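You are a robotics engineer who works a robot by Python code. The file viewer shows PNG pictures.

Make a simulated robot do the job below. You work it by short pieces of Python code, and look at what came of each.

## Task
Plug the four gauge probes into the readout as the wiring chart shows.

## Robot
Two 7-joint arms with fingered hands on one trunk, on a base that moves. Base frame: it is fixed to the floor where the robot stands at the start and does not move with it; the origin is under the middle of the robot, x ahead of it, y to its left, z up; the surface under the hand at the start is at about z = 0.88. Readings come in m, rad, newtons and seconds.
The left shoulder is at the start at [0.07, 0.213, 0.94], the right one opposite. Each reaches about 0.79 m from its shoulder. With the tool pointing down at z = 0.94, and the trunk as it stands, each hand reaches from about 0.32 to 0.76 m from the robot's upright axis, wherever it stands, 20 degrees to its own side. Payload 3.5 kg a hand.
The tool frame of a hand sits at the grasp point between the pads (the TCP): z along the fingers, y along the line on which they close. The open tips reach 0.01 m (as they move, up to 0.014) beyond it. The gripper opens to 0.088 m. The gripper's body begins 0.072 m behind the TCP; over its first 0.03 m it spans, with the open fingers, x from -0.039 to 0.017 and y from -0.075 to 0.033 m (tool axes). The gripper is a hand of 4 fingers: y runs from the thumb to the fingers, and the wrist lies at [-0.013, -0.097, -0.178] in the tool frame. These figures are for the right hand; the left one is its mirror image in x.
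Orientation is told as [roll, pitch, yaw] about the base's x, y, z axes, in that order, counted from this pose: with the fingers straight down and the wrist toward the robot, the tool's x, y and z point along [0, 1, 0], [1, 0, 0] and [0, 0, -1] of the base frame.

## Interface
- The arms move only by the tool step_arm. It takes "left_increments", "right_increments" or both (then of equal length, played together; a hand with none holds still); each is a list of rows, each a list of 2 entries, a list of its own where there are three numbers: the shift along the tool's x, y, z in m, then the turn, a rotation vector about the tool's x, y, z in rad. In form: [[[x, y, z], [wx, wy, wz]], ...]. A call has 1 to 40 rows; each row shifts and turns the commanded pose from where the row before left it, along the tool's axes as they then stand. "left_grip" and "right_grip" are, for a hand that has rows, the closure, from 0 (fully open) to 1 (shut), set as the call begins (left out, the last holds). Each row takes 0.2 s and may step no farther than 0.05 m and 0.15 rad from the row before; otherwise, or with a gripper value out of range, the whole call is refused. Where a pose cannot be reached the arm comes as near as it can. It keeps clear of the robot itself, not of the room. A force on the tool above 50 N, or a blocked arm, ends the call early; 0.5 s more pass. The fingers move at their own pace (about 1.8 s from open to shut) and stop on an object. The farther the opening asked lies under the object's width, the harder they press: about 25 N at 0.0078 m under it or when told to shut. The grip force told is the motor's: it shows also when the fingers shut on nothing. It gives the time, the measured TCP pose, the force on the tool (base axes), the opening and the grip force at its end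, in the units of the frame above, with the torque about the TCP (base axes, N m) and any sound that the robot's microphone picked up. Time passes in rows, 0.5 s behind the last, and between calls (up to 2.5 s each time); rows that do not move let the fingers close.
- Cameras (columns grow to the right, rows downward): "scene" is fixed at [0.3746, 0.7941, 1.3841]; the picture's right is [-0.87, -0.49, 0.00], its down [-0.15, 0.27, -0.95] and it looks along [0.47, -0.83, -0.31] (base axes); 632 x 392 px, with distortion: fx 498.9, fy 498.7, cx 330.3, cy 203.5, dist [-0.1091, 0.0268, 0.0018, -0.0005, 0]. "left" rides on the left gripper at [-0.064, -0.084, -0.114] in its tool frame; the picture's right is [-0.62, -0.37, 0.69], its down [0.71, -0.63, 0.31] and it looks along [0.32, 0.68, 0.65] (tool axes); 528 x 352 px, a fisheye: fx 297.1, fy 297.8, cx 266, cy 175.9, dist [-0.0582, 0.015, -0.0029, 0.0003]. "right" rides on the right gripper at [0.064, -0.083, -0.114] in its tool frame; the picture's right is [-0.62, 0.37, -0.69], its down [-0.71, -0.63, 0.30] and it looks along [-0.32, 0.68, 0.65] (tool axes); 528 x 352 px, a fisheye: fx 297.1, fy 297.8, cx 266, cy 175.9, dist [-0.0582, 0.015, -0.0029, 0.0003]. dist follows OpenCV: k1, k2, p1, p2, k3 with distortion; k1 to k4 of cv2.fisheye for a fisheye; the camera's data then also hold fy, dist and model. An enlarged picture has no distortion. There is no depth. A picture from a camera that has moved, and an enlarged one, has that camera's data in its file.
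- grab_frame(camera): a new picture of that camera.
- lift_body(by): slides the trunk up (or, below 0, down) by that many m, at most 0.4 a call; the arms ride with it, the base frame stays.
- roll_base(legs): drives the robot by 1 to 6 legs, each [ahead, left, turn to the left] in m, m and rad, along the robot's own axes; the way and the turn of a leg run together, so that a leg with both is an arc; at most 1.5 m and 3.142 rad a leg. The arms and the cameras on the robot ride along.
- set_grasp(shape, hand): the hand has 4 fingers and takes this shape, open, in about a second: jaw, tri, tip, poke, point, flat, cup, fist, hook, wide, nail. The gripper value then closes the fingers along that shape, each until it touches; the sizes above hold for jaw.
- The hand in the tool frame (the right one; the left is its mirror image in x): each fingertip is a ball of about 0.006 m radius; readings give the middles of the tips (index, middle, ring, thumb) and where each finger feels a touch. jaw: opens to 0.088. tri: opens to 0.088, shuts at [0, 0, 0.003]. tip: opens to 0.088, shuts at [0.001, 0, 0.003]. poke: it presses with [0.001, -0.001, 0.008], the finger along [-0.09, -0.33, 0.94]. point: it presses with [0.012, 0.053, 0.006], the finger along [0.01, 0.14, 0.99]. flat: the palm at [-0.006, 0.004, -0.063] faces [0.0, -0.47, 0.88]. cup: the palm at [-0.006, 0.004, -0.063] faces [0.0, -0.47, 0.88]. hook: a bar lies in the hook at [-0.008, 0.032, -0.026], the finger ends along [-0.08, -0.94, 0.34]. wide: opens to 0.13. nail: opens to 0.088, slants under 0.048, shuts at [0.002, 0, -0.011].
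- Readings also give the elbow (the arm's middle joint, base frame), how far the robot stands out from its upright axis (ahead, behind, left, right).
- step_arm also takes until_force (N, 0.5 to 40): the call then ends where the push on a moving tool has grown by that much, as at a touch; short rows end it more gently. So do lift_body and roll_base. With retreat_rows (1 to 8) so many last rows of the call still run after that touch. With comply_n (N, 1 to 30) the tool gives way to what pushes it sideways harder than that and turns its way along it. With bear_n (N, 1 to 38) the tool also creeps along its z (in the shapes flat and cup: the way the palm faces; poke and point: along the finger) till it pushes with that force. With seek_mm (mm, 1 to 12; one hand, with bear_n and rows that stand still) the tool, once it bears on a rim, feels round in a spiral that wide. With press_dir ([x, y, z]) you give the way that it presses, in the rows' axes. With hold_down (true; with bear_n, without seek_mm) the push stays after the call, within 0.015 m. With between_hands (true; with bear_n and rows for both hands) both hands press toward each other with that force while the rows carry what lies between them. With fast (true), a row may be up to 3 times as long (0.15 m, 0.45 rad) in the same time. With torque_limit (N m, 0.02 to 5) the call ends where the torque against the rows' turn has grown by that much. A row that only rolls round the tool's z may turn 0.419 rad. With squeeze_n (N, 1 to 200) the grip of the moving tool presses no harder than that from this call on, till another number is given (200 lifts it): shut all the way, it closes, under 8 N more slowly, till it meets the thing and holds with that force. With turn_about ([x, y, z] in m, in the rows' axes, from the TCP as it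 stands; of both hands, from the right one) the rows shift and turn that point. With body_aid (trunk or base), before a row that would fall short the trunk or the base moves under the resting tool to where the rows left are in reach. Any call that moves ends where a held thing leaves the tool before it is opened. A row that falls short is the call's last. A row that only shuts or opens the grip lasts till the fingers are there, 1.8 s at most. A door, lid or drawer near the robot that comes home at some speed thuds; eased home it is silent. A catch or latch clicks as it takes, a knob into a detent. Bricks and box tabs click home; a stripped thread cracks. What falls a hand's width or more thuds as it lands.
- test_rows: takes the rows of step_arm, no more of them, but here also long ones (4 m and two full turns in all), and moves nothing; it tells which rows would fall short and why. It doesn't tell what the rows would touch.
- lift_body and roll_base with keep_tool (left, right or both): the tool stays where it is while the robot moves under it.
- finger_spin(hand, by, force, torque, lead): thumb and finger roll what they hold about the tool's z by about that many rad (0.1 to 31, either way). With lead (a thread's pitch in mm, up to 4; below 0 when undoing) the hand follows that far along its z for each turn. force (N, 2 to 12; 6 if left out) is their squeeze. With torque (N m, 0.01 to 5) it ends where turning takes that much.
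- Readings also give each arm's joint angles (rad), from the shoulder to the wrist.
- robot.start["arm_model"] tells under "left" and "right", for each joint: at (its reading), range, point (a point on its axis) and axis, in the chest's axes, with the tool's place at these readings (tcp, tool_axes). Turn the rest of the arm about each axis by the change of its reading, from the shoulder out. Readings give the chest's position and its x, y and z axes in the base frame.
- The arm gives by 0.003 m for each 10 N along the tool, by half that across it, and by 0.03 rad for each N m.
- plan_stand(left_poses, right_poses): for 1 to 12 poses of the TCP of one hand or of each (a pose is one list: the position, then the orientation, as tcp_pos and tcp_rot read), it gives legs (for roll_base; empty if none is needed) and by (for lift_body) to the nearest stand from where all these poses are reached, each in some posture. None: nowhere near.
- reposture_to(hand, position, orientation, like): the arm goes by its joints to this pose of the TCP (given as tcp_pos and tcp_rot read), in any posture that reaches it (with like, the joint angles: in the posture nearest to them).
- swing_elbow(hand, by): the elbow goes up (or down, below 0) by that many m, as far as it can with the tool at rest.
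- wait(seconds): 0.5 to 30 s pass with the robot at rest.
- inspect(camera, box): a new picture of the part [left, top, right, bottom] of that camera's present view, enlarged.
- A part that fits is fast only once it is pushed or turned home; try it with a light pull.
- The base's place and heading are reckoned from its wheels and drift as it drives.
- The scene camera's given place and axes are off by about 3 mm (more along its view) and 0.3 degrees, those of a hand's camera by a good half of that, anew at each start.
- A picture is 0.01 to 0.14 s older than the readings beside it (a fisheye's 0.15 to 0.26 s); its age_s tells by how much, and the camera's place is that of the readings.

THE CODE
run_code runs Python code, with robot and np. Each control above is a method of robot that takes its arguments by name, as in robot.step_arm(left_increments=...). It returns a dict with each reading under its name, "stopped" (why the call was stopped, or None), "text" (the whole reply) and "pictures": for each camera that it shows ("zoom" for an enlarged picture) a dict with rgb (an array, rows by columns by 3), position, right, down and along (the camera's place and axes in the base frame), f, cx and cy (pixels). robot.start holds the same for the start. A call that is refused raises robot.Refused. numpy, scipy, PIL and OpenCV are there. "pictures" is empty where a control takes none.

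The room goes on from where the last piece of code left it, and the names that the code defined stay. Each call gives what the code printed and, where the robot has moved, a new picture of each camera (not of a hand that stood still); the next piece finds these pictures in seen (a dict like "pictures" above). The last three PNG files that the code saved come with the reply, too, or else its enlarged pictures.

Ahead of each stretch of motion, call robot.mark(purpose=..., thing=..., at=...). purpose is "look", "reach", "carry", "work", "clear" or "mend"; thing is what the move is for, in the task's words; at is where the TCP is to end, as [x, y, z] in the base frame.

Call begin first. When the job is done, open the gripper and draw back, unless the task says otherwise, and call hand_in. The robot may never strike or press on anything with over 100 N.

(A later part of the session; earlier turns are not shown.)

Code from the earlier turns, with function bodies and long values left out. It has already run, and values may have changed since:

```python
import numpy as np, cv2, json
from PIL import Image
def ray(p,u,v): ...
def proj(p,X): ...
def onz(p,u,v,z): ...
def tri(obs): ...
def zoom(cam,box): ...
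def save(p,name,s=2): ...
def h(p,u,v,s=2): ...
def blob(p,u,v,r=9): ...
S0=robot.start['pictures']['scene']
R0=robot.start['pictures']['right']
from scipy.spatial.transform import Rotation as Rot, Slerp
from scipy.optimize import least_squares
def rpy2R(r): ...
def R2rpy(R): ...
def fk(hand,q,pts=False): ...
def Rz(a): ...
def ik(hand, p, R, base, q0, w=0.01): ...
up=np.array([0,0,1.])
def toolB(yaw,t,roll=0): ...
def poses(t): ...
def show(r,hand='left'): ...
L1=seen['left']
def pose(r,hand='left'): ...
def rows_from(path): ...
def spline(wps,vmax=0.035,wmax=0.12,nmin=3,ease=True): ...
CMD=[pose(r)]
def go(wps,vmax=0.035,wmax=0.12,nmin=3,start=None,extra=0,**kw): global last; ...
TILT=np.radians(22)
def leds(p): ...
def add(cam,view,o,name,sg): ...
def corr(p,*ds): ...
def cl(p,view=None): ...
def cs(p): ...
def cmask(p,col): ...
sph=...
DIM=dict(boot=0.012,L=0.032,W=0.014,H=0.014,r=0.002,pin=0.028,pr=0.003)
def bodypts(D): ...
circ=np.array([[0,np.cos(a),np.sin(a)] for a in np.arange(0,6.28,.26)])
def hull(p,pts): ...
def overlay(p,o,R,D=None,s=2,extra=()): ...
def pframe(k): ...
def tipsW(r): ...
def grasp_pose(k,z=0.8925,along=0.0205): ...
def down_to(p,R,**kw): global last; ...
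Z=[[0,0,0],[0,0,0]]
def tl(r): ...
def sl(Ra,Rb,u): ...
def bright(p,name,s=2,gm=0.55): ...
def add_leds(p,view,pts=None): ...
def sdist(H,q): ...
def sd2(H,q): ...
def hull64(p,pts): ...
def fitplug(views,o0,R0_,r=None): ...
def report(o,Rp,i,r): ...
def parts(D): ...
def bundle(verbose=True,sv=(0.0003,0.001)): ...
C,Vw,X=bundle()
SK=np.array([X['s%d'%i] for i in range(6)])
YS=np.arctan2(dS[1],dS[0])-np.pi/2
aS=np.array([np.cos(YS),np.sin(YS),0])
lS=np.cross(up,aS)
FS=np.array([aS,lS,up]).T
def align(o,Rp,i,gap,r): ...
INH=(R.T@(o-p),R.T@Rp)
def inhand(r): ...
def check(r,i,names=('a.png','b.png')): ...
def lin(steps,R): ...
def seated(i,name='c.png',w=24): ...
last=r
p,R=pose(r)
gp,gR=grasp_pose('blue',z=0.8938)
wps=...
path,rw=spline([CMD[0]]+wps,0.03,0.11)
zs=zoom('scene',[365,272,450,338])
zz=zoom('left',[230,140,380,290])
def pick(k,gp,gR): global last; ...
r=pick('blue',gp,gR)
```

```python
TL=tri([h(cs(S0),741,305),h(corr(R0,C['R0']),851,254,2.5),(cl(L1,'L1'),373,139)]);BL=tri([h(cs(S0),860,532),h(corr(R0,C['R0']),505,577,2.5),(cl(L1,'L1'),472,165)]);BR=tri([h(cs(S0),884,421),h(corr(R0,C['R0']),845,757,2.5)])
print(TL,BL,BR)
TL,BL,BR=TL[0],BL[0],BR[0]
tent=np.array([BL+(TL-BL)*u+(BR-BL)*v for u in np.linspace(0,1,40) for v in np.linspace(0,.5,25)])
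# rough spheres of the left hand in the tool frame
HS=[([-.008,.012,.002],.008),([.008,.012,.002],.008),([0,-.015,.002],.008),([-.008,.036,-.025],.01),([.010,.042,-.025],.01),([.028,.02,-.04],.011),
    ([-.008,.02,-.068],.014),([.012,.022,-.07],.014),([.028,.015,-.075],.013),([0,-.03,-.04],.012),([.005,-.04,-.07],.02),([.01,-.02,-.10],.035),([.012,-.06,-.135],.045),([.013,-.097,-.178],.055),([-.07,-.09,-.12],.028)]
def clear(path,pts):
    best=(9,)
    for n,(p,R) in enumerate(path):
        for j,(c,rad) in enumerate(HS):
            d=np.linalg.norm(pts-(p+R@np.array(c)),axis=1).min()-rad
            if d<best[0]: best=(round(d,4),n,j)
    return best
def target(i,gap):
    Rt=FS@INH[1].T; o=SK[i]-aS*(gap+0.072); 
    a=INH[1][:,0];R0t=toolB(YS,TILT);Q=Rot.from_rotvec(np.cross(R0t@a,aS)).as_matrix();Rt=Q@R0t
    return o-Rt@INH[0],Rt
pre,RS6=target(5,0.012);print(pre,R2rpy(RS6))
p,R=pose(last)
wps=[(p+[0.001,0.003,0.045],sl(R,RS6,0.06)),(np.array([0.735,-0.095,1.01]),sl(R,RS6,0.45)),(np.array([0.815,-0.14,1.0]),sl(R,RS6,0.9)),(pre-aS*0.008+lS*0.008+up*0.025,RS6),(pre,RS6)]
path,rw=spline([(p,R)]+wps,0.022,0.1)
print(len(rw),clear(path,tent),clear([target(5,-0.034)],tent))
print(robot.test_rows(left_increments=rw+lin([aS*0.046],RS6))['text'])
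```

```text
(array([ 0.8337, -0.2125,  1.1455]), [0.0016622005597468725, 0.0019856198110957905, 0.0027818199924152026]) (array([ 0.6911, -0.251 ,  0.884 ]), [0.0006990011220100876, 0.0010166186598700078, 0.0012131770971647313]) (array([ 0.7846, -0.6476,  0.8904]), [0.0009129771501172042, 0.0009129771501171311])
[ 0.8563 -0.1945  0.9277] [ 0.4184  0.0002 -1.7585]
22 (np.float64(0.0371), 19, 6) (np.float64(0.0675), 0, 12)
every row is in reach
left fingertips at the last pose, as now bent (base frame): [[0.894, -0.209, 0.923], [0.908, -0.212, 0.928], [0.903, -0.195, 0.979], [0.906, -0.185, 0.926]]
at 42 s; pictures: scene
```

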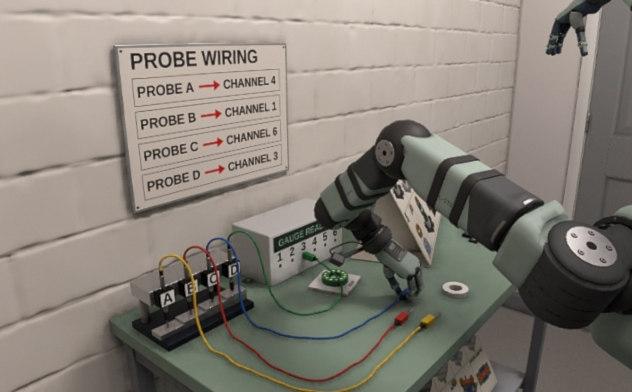

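```python
robot.mark(purpose='carry',thing='plug of probe C (blue) to channel 6',at=[float(x) for x in pre])
r=robot.step_arm(left_increments=[Z]*2+rw+[Z]*2,left_grip=1.0);last=r;show(r);tl(r);print((pose(r)[0]-pre)@FS*1000)
def look(i):
    zh=zoom('left',[235,195,335,305]);c=proj(cs(S0),SK[i]-aS*0.035)[0];zs=zoom('scene',[int(c[0]-24),int(c[1]-15),int(c[0]+24),int(c[1]+15)])
    bright(zh,'a.png');bright(zs,'b.png');return zh,zs
zh,zs=look(5);zw=zoom('left',[235,130,420,351]);bright(zw,'c.png')
```

```text
t 48.4 stopped None pos [0.8574, -0.1929, 0.928] rot [0.422, -0.007, -1.758] F [0.3, -0.7, -0.4] M [-0.01, -0.02, -0.03] w 0.0075 gf 25.1
  tips [[-0.011, 0.0071, 0.0019], [0.0063, 0.0084, 0.0028], [0.0222, -0.0044, -0.0555], [-0.0008, -0.0138, 0.0024]] q [2.094, 0.229, -0.082, 1.161, -0.475, -0.286, -1.112] elbow [0.6186, 0.0727, 1.2471]
['left_mean force: [0.09, -0.02, -0.05]', 'left_touch: [[-0.0111, 0.0055, 0.0017], [0.0066, 0.0055, 0.0032], -, [-0.0015, -0.0107, 0.0019]]', 'right_mean force: [-0.05, -0.04, 0.09]']
[0.8166 1.7467 0.2896]
at 48 s; pictures: scene, left, a.png, b.png, c.png
```

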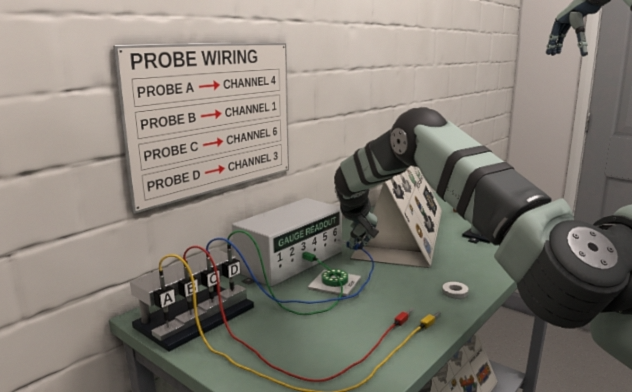

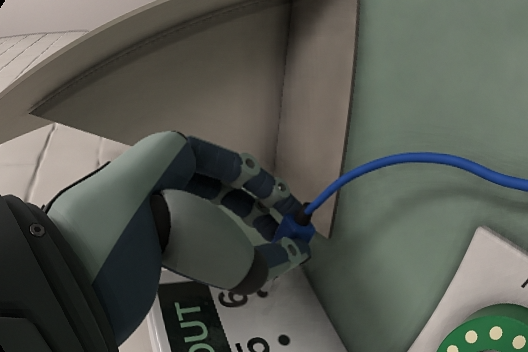

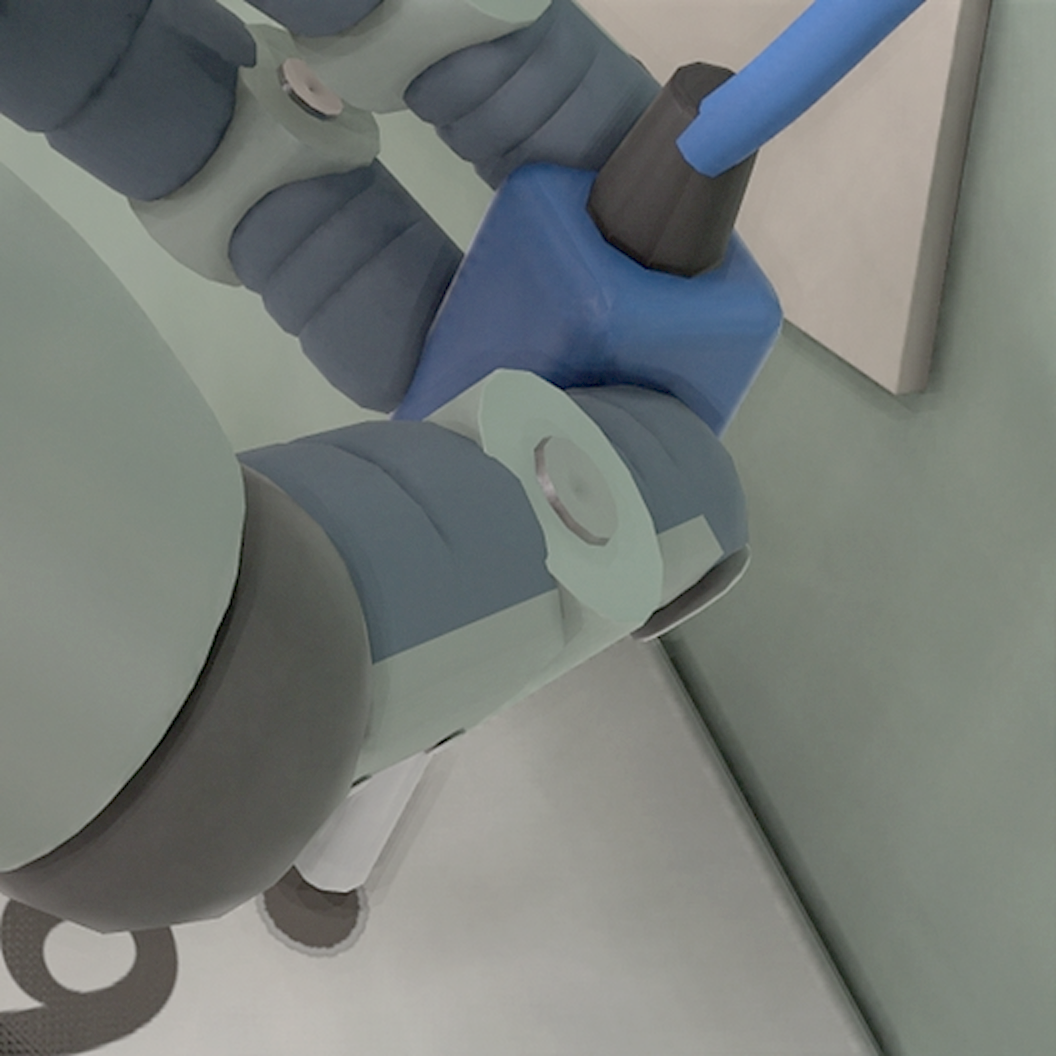

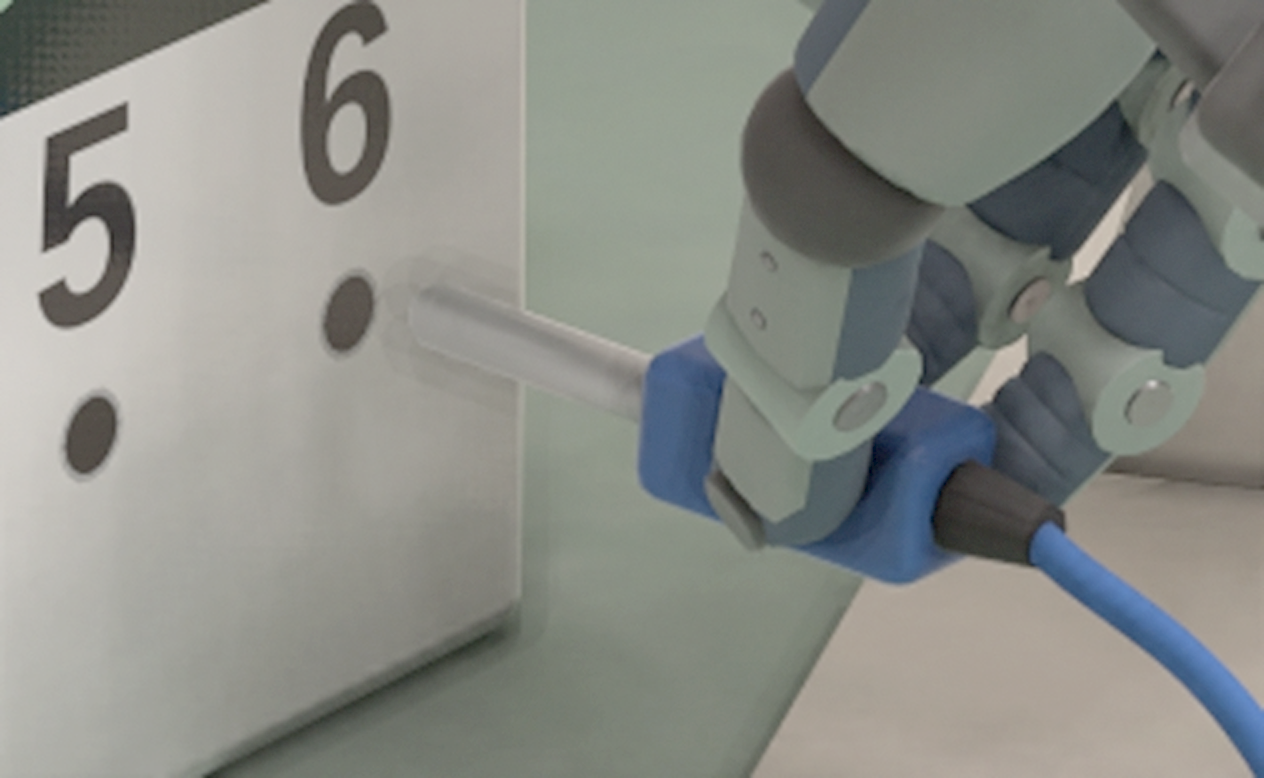

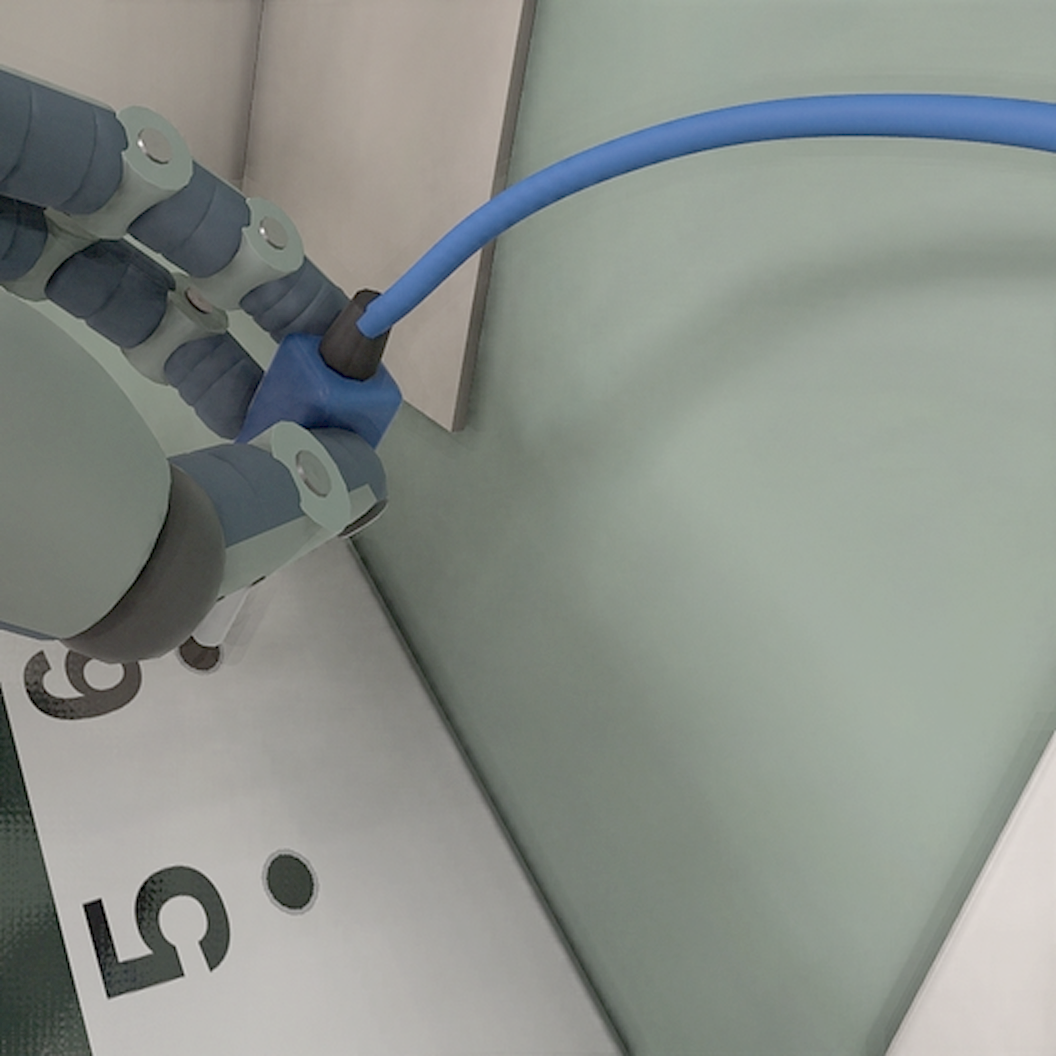

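```python
def viewfix(obs,base=cl,sv=(0.001,0.002)):
    def f(d):
        return np.r_[np.concatenate([(proj(corr(base(p),d),Xw)[0]-[u,v])/0.5 for (p,u,v),Xw in obs]),d/np.repeat(sv,3)]
    s=least_squares(f,np.zeros(6),x_scale=0.001);print('viewfix',s.x*1000,'res',np.round(s.fun[:-6]*.5,2));return s.x
def ell(p,pts):
    (cx,cy),_,_=cv2.fitEllipse(np.array(pts,np.float32));return h(p,cx,cy)
d=viewfix([(blob(*h(zw,290,881),r=20),SK[4]),(h(zh,313,903),SK[5])])
ds=viewfix([(blob(*h(zs,92,435),r=26),SK[4]),(blob(*h(zs,348,313),r=26),SK[5])],base=cs,sv=(0.001,0.0002))
pH=corr(cl(zh),d);pS=corr(cs(zs),ds)
hp={0:[(545,164),(585,171),(514,172),(495,197),(468,250),(438,320),(400,405),(738,232),(768,277),(782,315),(776,342),(750,387),(725,425)],
    1:[(296,866),(312,885),(338,892),(360,886),(385,840),(410,795),(428,760)],
    2:[(700,62),(679,69),(645,115),(605,168),(730,71),(754,165),(738,215)]}
sp={0:[(643,400),(639,450),(641,482),(660,500),(700,513),(660,355),(690,340),(820,557),(870,577),(900,584),(940,567),(930,392),(970,406),(992,420)],
    1:[(470,291),(540,315),(620,346),(440,352),(510,378),(610,410),(409,315),(416,295),(433,283),(415,337)],
    2:[(990,467),(1030,490),(1062,512),(970,558),(1020,565)]}
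o0,R0p=inhand(last)
for vs in ([(pH,hp,[1,2,1.5])],[(pH,hp,[1,2,1.5]),(pS,sp,[1.5,1.5,2])]):
    o,Rp=fitplug(vs,o0,R0p);tip=report(o,Rp,5,last)
ex=[SK[5]+circ@FS.T*0.0036]
Image.fromarray(overlay(pH,o,Rp,extra=ex)).save('a.png');Image.fromarray(overlay(pS,o,Rp,extra=ex)).save('b.png')
```

```text
viewfix [-0.1027 -1.2872 -1.3525  0.8048 -0.5359 -0.2132] res [ 0.49  0.48 -0.25 -0.29]
viewfix [-0.138  -0.2541  0.0916  0.0109 -0.0097  0.0009] res [ 0.13 -0.08 -0.14  0.07]
rms 1.03 sd [ 0.478   0.7098  0.6212 29.4768  6.4278  6.0545]
tip rel socket (a,l,u) mm [-10.8424   3.2303   3.7339] axis [0.9967 0.0405 0.0704] rot [-0.1127 -4.0395  2.3191]
tips in plug frame [[12.1785 -7.5848 -0.2598]
 [28.639  -9.7346  4.8608]
 [24.2146  3.7688 64.9742]
 [23.0372 12.7831  2.6274]]
rms 1.23 sd [ 0.1804  0.2583  0.2263 25.7111  4.3036  4.722 ]
tip rel socket (a,l,u) mm [-10.9498   3.5585   4.423 ] axis [0.9961 0.0422 0.078 ] rot [ 2.9154 -4.4135  2.5324]
tips in plug frame [[12.2051 -7.8307 -0.0839]
 [28.7007 -9.7412  5.0184]
 [24.7593  6.9238 64.3672]
 [23.1195 12.6387  1.6422]]
at 48 s; pictures: a.png, b.png
```

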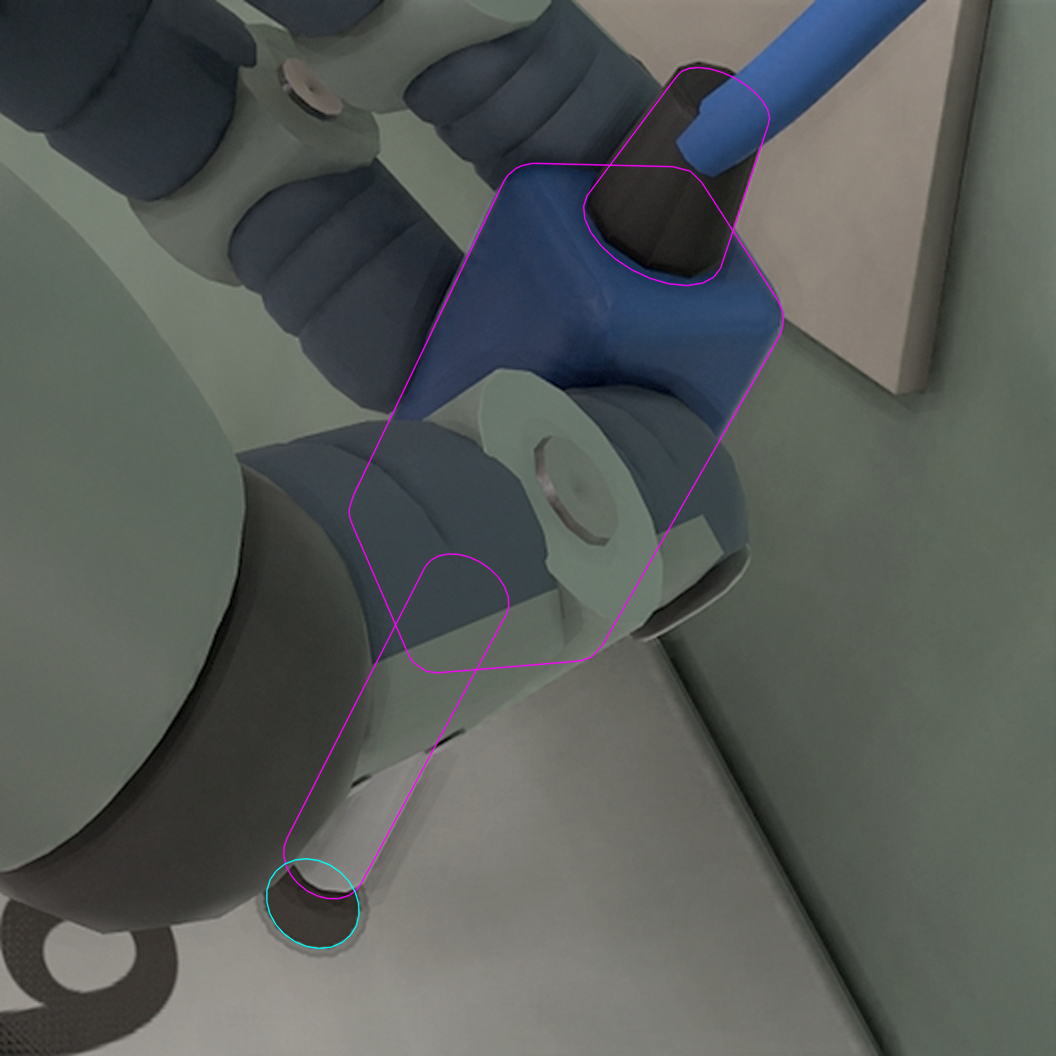

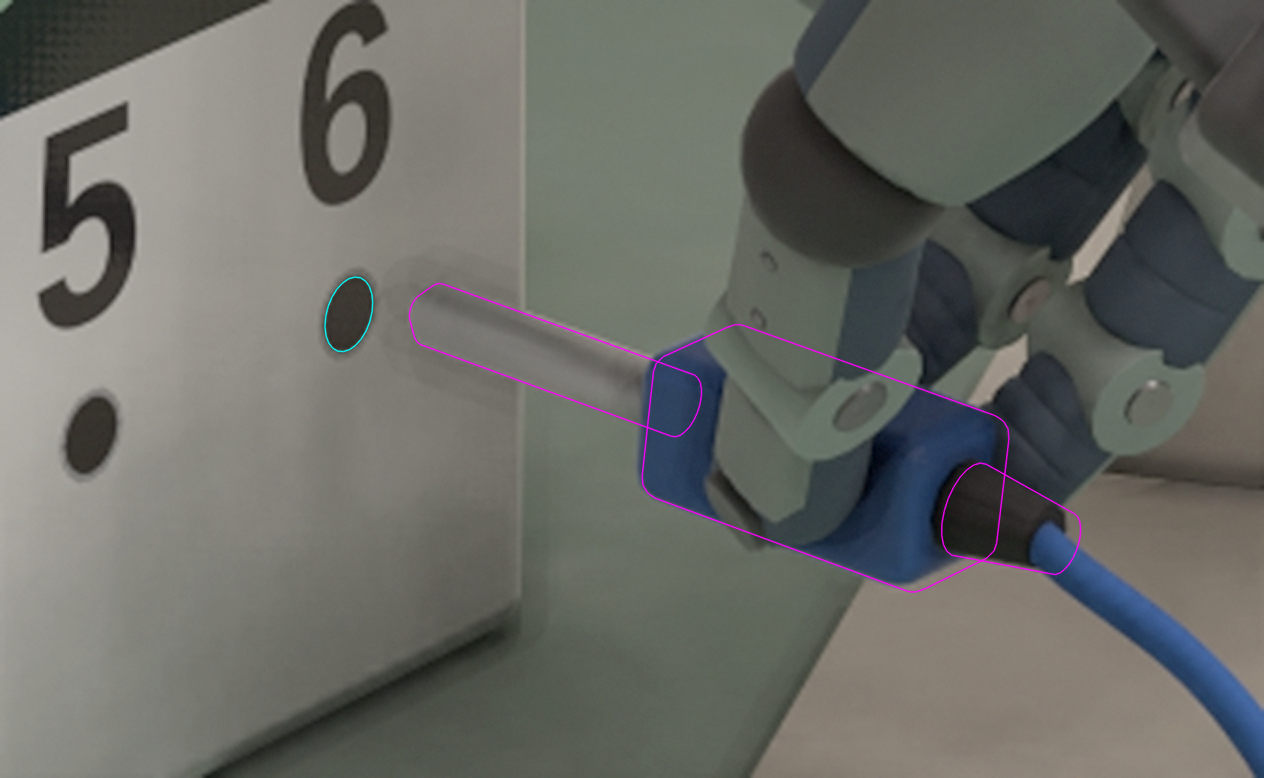

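```python
def fitplug2(views,o0,R0_,r=None,free=True):
    def f(x):
        o=o0+x[:3];R=R0_@Rot.from_rotvec(x[3:6]).as_matrix();out=[]
        prt=parts(DIM)
        for n,(p,pts,sg) in enumerate(views):
            sh=x[6:8] if n==1 else np.zeros(2)
            for j,q in pts.items():
                out.append(sd2(hull64(p,prt[j]@R.T+o)+sh*1000,(np.array(q,float)+.5)/2-.5)/sg[j])
        out.append(x[:3]/0.006);out.append(x[3:6]/0.2);out.append(x[6:8]*1000/1.5)
        return np.concatenate(out)
    s=least_squares(f,np.zeros(8),x_scale=[.001]*3+[.02]*3+[.001]*2)
    x=s.x;print('rms',np.sqrt((s.fun[:-8]**2).mean()).round(2),'scene shift px',x[6:8]*1000);print(np.round(s.fun[:-8],1))
    return o0+x[:3],R0_@Rot.from_rotvec(x[3:6]).as_matrix()
for w in ([1.5,1.5,2],[.7,.7,1]):
    o,Rp=fitplug2([(pH,hp,[1,1.5,2]),(pS,sp,w)],o0,R0p);tip=report(o,Rp,5,last)
Image.fromarray(overlay(pH,o,Rp,extra=ex)).save('a.png');Image.fromarray(overlay(pS,o,Rp,extra=ex)).save('b.png')
```

```text
rms 0.95 scene shift px [-1.84  -2.538]
[ 0.3 -3.4 -0.4  0.7  1.4 -0.1 -1.2  1.4  1.1 -1.1  0.5  0.4 -1.  -0.7
 -0.  -0.1  0.7  0.1  0.3  0.1  1.5  0.9  0.6  0.7  1.1 -0.2 -0.   0.7
  0.6 -0.5  0.1 -0.4 -0.1 -0.1 -0.4  0.2 -1.1 -2.6 -0.7 -0.7 -2.1  0.8
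  1.1  0.4  0.2  0.4 -0.9 -1.1 -0.4 -0.1 -1.  -0.3 -0.5 -1.4  0.6  0. ]
tip rel socket (a,l,u) mm [-10.6036   3.024    3.7544] axis [0.9966 0.0381 0.0727] rot [ 0.829  -4.1549  2.2153]
tips in plug frame [[11.9648 -7.5147 -0.0012]
 [28.4423 -9.5415  5.1148]
 [24.1251  4.9302 65.0103]
 [22.7812 12.9233  2.5277]]
rms 1.44 scene shift px [-2.6206 -2.1906]
[ 0.2 -3.2 -0.3  0.9  1.6 -0.1 -1.5  1.5  1.9 -0.7 -0.3 -0.2 -1.5 -0.8
  0.5  0.8  1.6  0.9  1.   0.7  1.8  1.3  0.9  0.9  1.4 -0.5 -0.3  1.1
  0.5 -1.8  0.8 -0.4 -1.4 -0.7 -0.5  0.6 -2.1 -4.7 -1.  -0.9 -3.8  1.2
  2.   0.6  0.9  1.3 -1.7 -1.6 -0.7 -0.5 -1.5 -0.4 -0.6 -2.4  1.1 -0.1]
tip rel socket (a,l,u) mm [-10.8064   2.8969   3.8873] axis [0.997  0.0309 0.0708] rot [ 2.2675 -4.0264  1.8502]
tips in plug frame [[12.2178 -7.836  -0.0628]
 [28.7004 -9.6144  5.1287]
 [24.1706  6.3112 64.6384]
 [22.8808 12.7371  1.9741]]
at 48 s; pictures: a.png, b.png
```

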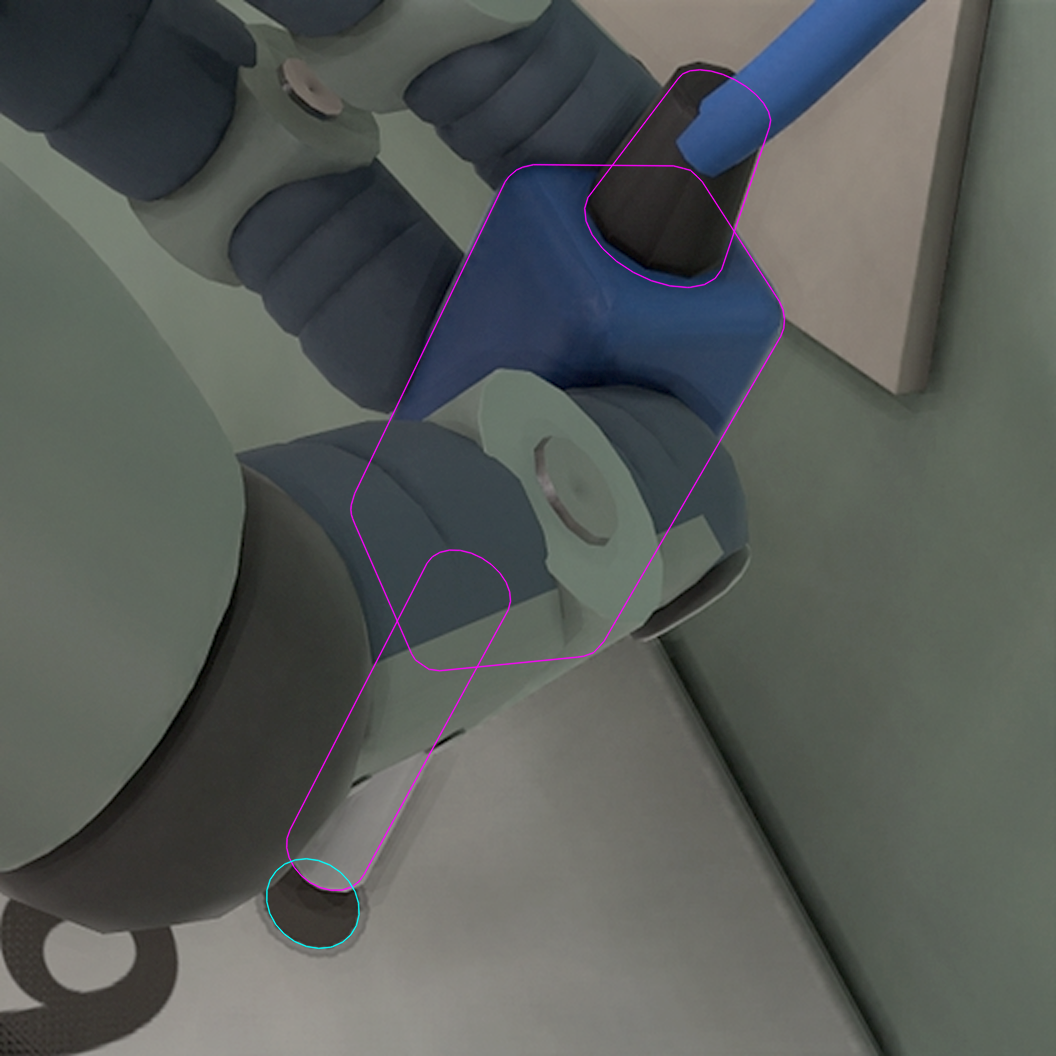

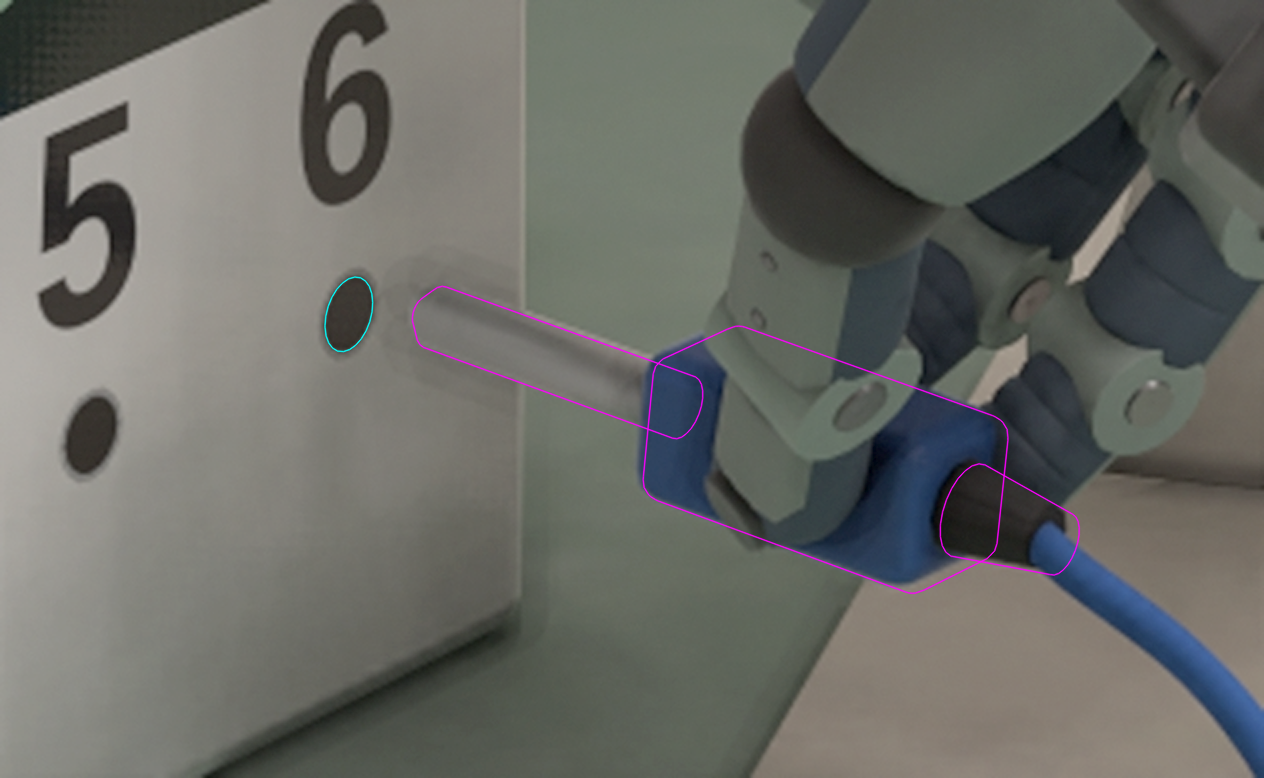

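```python
ax=FS@np.array([1,0.02,0.063]);ax/=np.linalg.norm(ax)
Rp=Rot.from_rotvec(np.cross(Rp[:,0],ax)).as_matrix()@Rp
o=SK[5]+FS@np.array([-0.0102,0.0025,0.0034])-ax*0.072
p,R=pose(last);INH_g=INH;INH=(R.T@(o-p),R.T@Rp)
tp,tR=align(o,Rp,5,0.003,last);print(tp,R2rpy(tR))
CMD[0]=pose(last)
r=go([(tp,tR)],vmax=0.005,wmax=0.03,extra=2);tl(r)
zh,zs=check(r,5)
```

```text
[ 0.8644 -0.1956  0.9278] [ 0.3592 -0.0085 -1.7775]
t 50.3 stopped None pos [0.8634, -0.1957, 0.9276] rot [0.361, -0.002, -1.778] F [0.6, -0.5, -0.8] M [0.0, 0.0, 0.0] w 0.008 gf 24.8
  tips [[-0.0047, 0.0093, 0.0037], [0.0081, 0.0031, 0.0012], [0.0222, -0.0044, -0.0555], [-0.0081, -0.0135, 0.0016]] q [2.026, 0.26, -0.04, 1.009, -0.503, -0.429, -1.072] elbow [0.6273, 0.0739, 1.2287]
  rows 7 off cmd [-1.0272 -0.0542 -0.1751] [ 0.006  -0.0031 -0.0005]
['left_mean force: [0.37, 0.32, -0.17]', 'left_touch: [[-0.0057, 0.0065, 0.0027], [0.0065, -0.0005, 0.003], -, [-0.0064, -0.0099, 0.0019]]', 'right_mean force: [0.25, -0.11, 0.4]']
tip rel socket (a,l,u) mm [-3.9911 -0.2232 -0.0631] axis [ 1.     -0.0005  0.0021] rot [ 2.6512 -0.1214 -0.0262]
tips in plug frame [[ 18.1993 -10.465    0.637 ]
 [ 29.5062  -4.3143   7.1832]
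 [ 23.0497   6.2005  64.7827]
 [ 15.0389  12.4634   0.3009]]
at 51 s; pictures: scene, left, a.png, b.png
```

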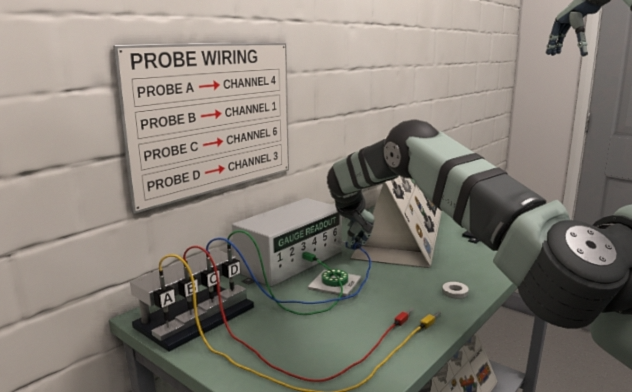

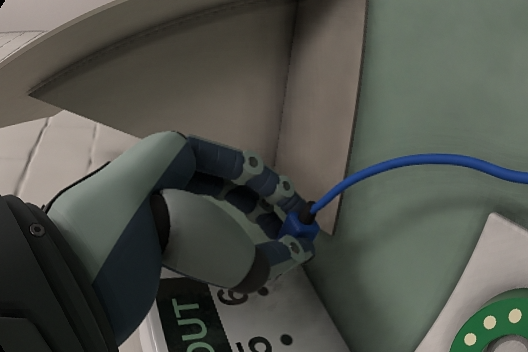

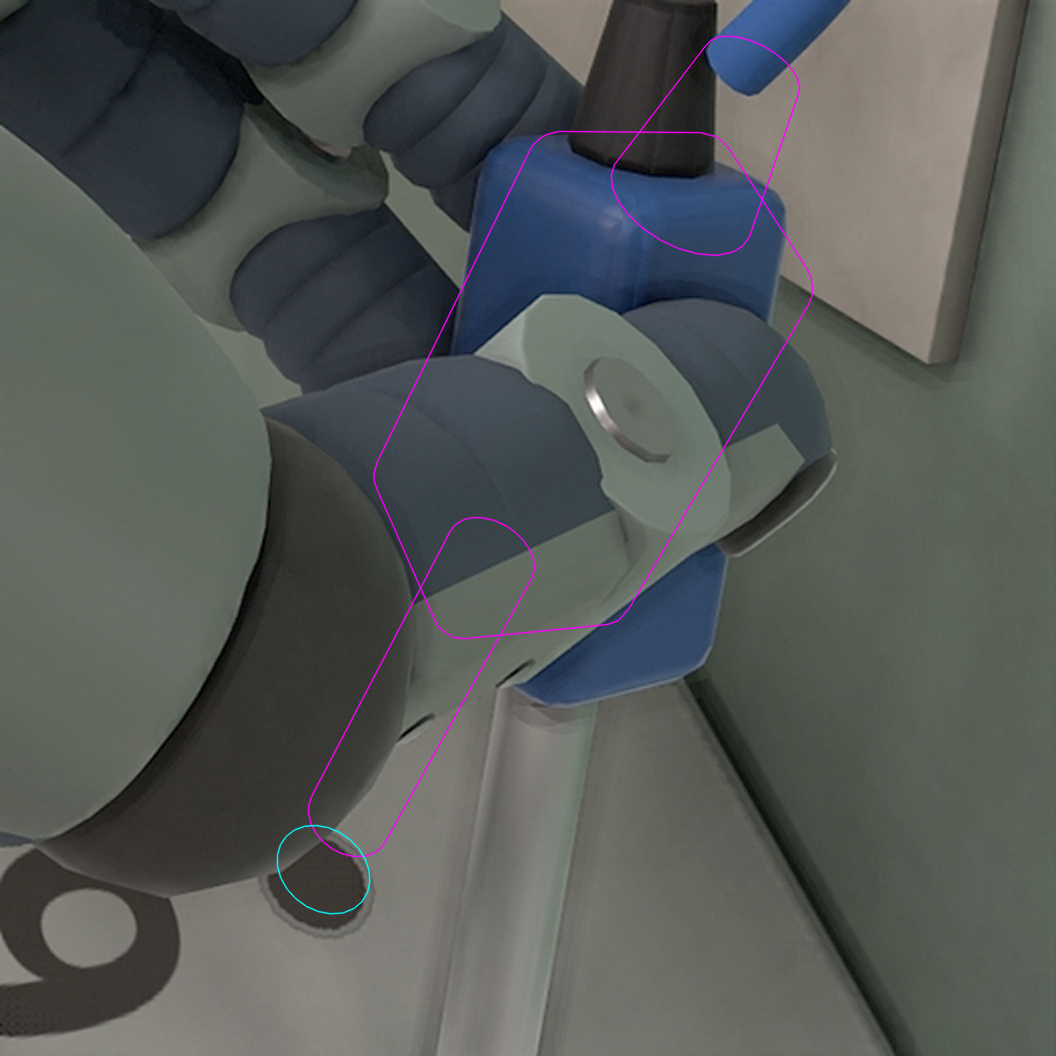

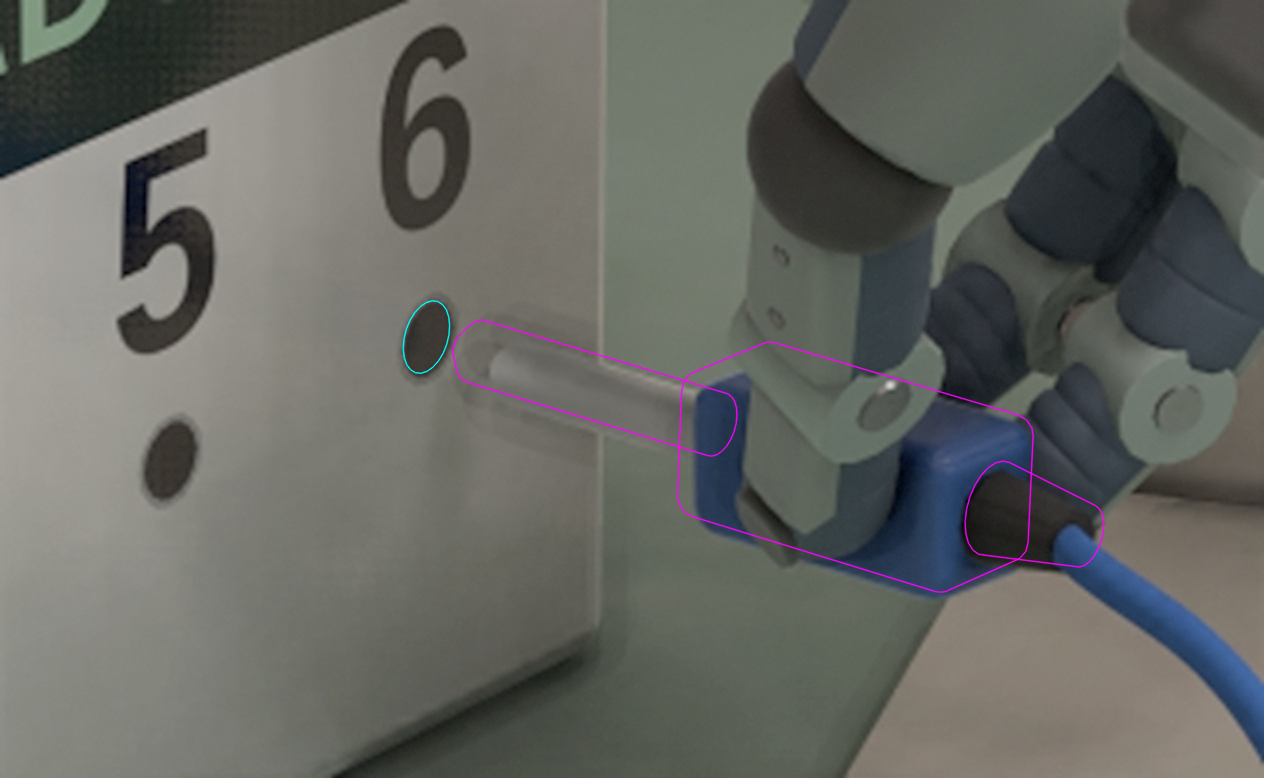

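```python
robot.mark(purpose='mend',thing='plug of probe C (blue), steady it in the fingers',at=[float(x) for x in pose(last)[0]])
r=robot.step_arm(left_increments=[Z]*3,left_grip=1.0,squeeze_n=14);last=r;show(r);tl(r)
zh,zs=check(r,5)
```

```text
t 51.8 stopped None pos [0.8634, -0.1958, 0.9276] rot [0.361, -0.002, -1.778] F [0.9, 0.3, -0.3] M [-0.03, 0.04, -0.01] w 0.0089 gf 15.3
  tips [[-0.0063, 0.0084, 0.003], [0.0064, 0.0071, 0.0029], [0.0222, -0.0044, -0.0555], [-0.0038, -0.0141, 0.0023]] q [2.026, 0.26, -0.04, 1.009, -0.503, -0.429, -1.072] elbow [0.6273, 0.0739, 1.2287]
['left_mean force: [-0.18, 0.09, -0.16]', 'left_touch: [[-0.0065, 0.0061, 0.0025], [0.0056, 0.0028, 0.0033], -, [-0.0027, -0.01, 0.0015]]', 'right_mean force: [-0.19, -0.12, -0.06]']
tip rel socket (a,l,u) mm [-3.9738 -0.3217 -0.0631] axis [ 1.     -0.0005  0.0021] rot [ 2.6512 -0.1214 -0.0262]
tips in plug frame [[16.4862 -9.5041  0.6842]
 [28.3789 -8.3801  5.1887]
 [23.0497  6.2005 64.7827]
 [19.3284 12.9617  1.1324]]
at 52 s; pictures: scene, left, a.png, b.png
```

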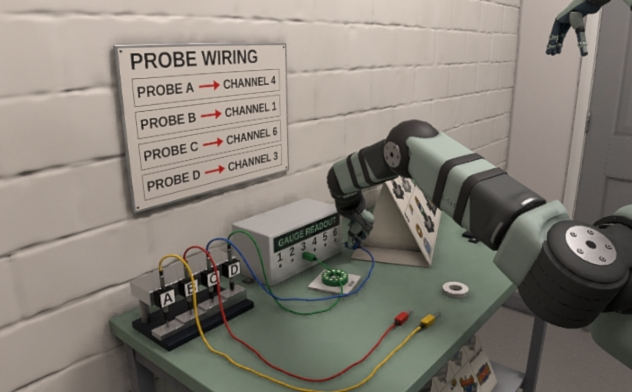

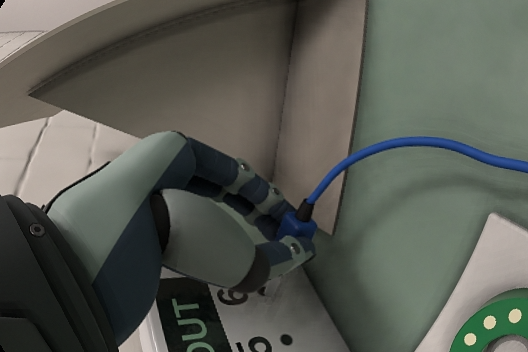

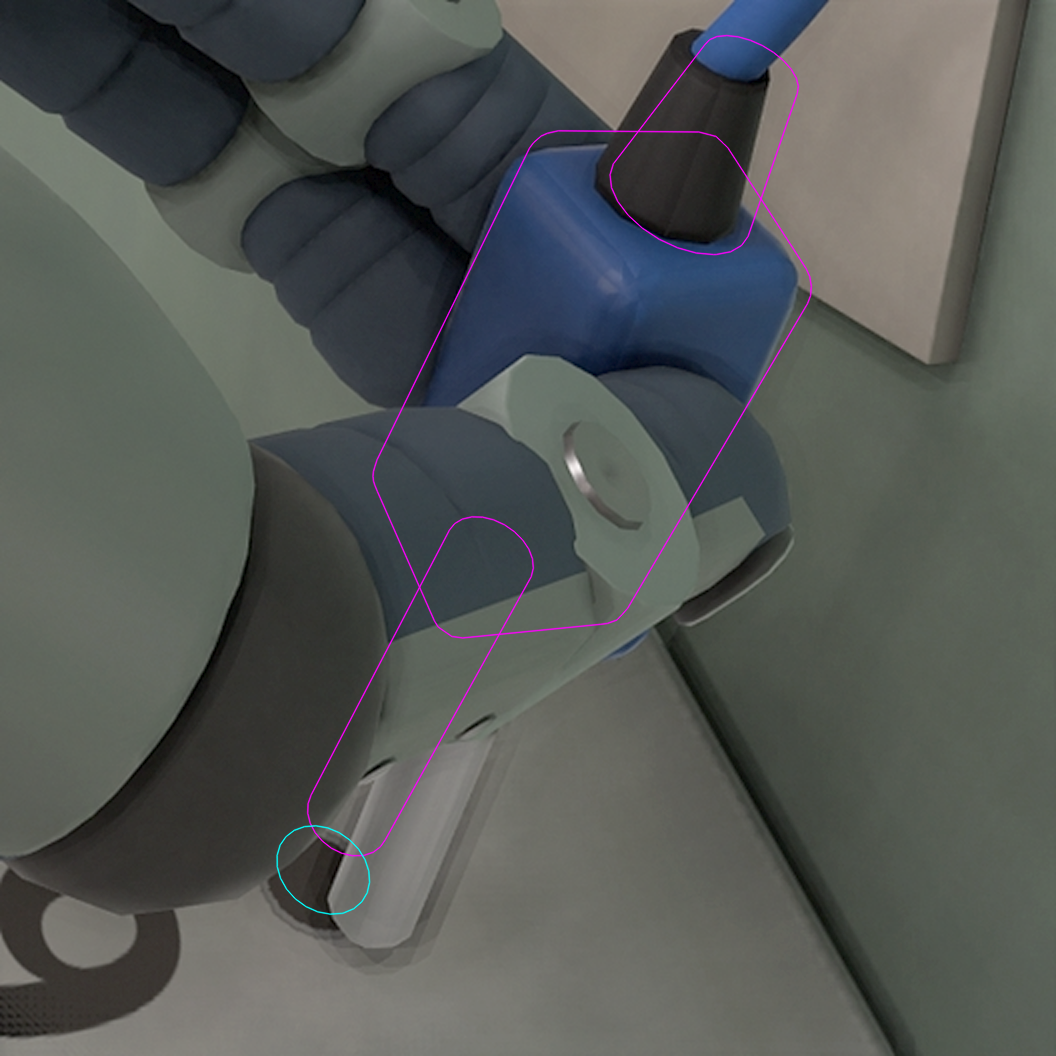

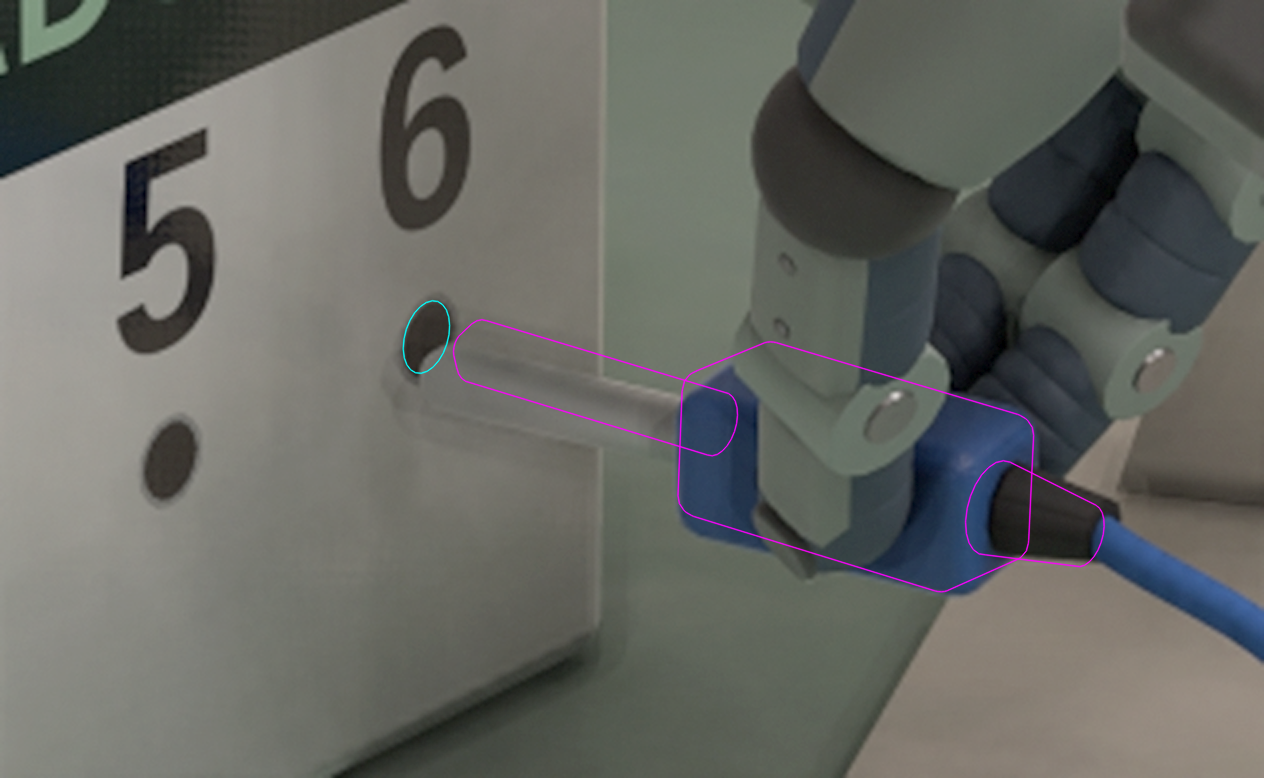

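```python
r=robot.wait(seconds=0.7);last=r;show(r);tl(r)
zh_old=zh
zh,zs=look(5);zw=zoom('left',[235,130,420,351])
print(np.abs(zh['rgb'].astype(float)-zh_old['rgb']).mean())
```

```text
t 52.5 stopped None pos [0.8634, -0.1958, 0.9276] rot [0.361, -0.002, -1.778] F [-0.4, 0.2, 0.6] M [-0.01, 0.02, 0.0] w 0.0092 gf 14.3
  tips [[-0.0079, 0.0082, 0.0031], [0.0064, 0.0071, 0.0029], [0.0222, -0.0044, -0.0555], [-0.0023, -0.0144, 0.0021]] q [2.026, 0.26, -0.04, 1.009, -0.503, -0.429, -1.072] elbow [0.6273, 0.0739, 1.2287]
['left_mean force: [0.1, 0.06, -0.06]', 'left_touch: [[-0.0069, 0.0063, 0.0033], [0.007, 0.0042, 0.0027], -, [-0.0017, -0.0104, 0.0021]]', 'right_mean force: [-0.09, 0.34, 0.21]']
3.3144274181206
at 53 s; pictures: scene, a.png, b.png
```

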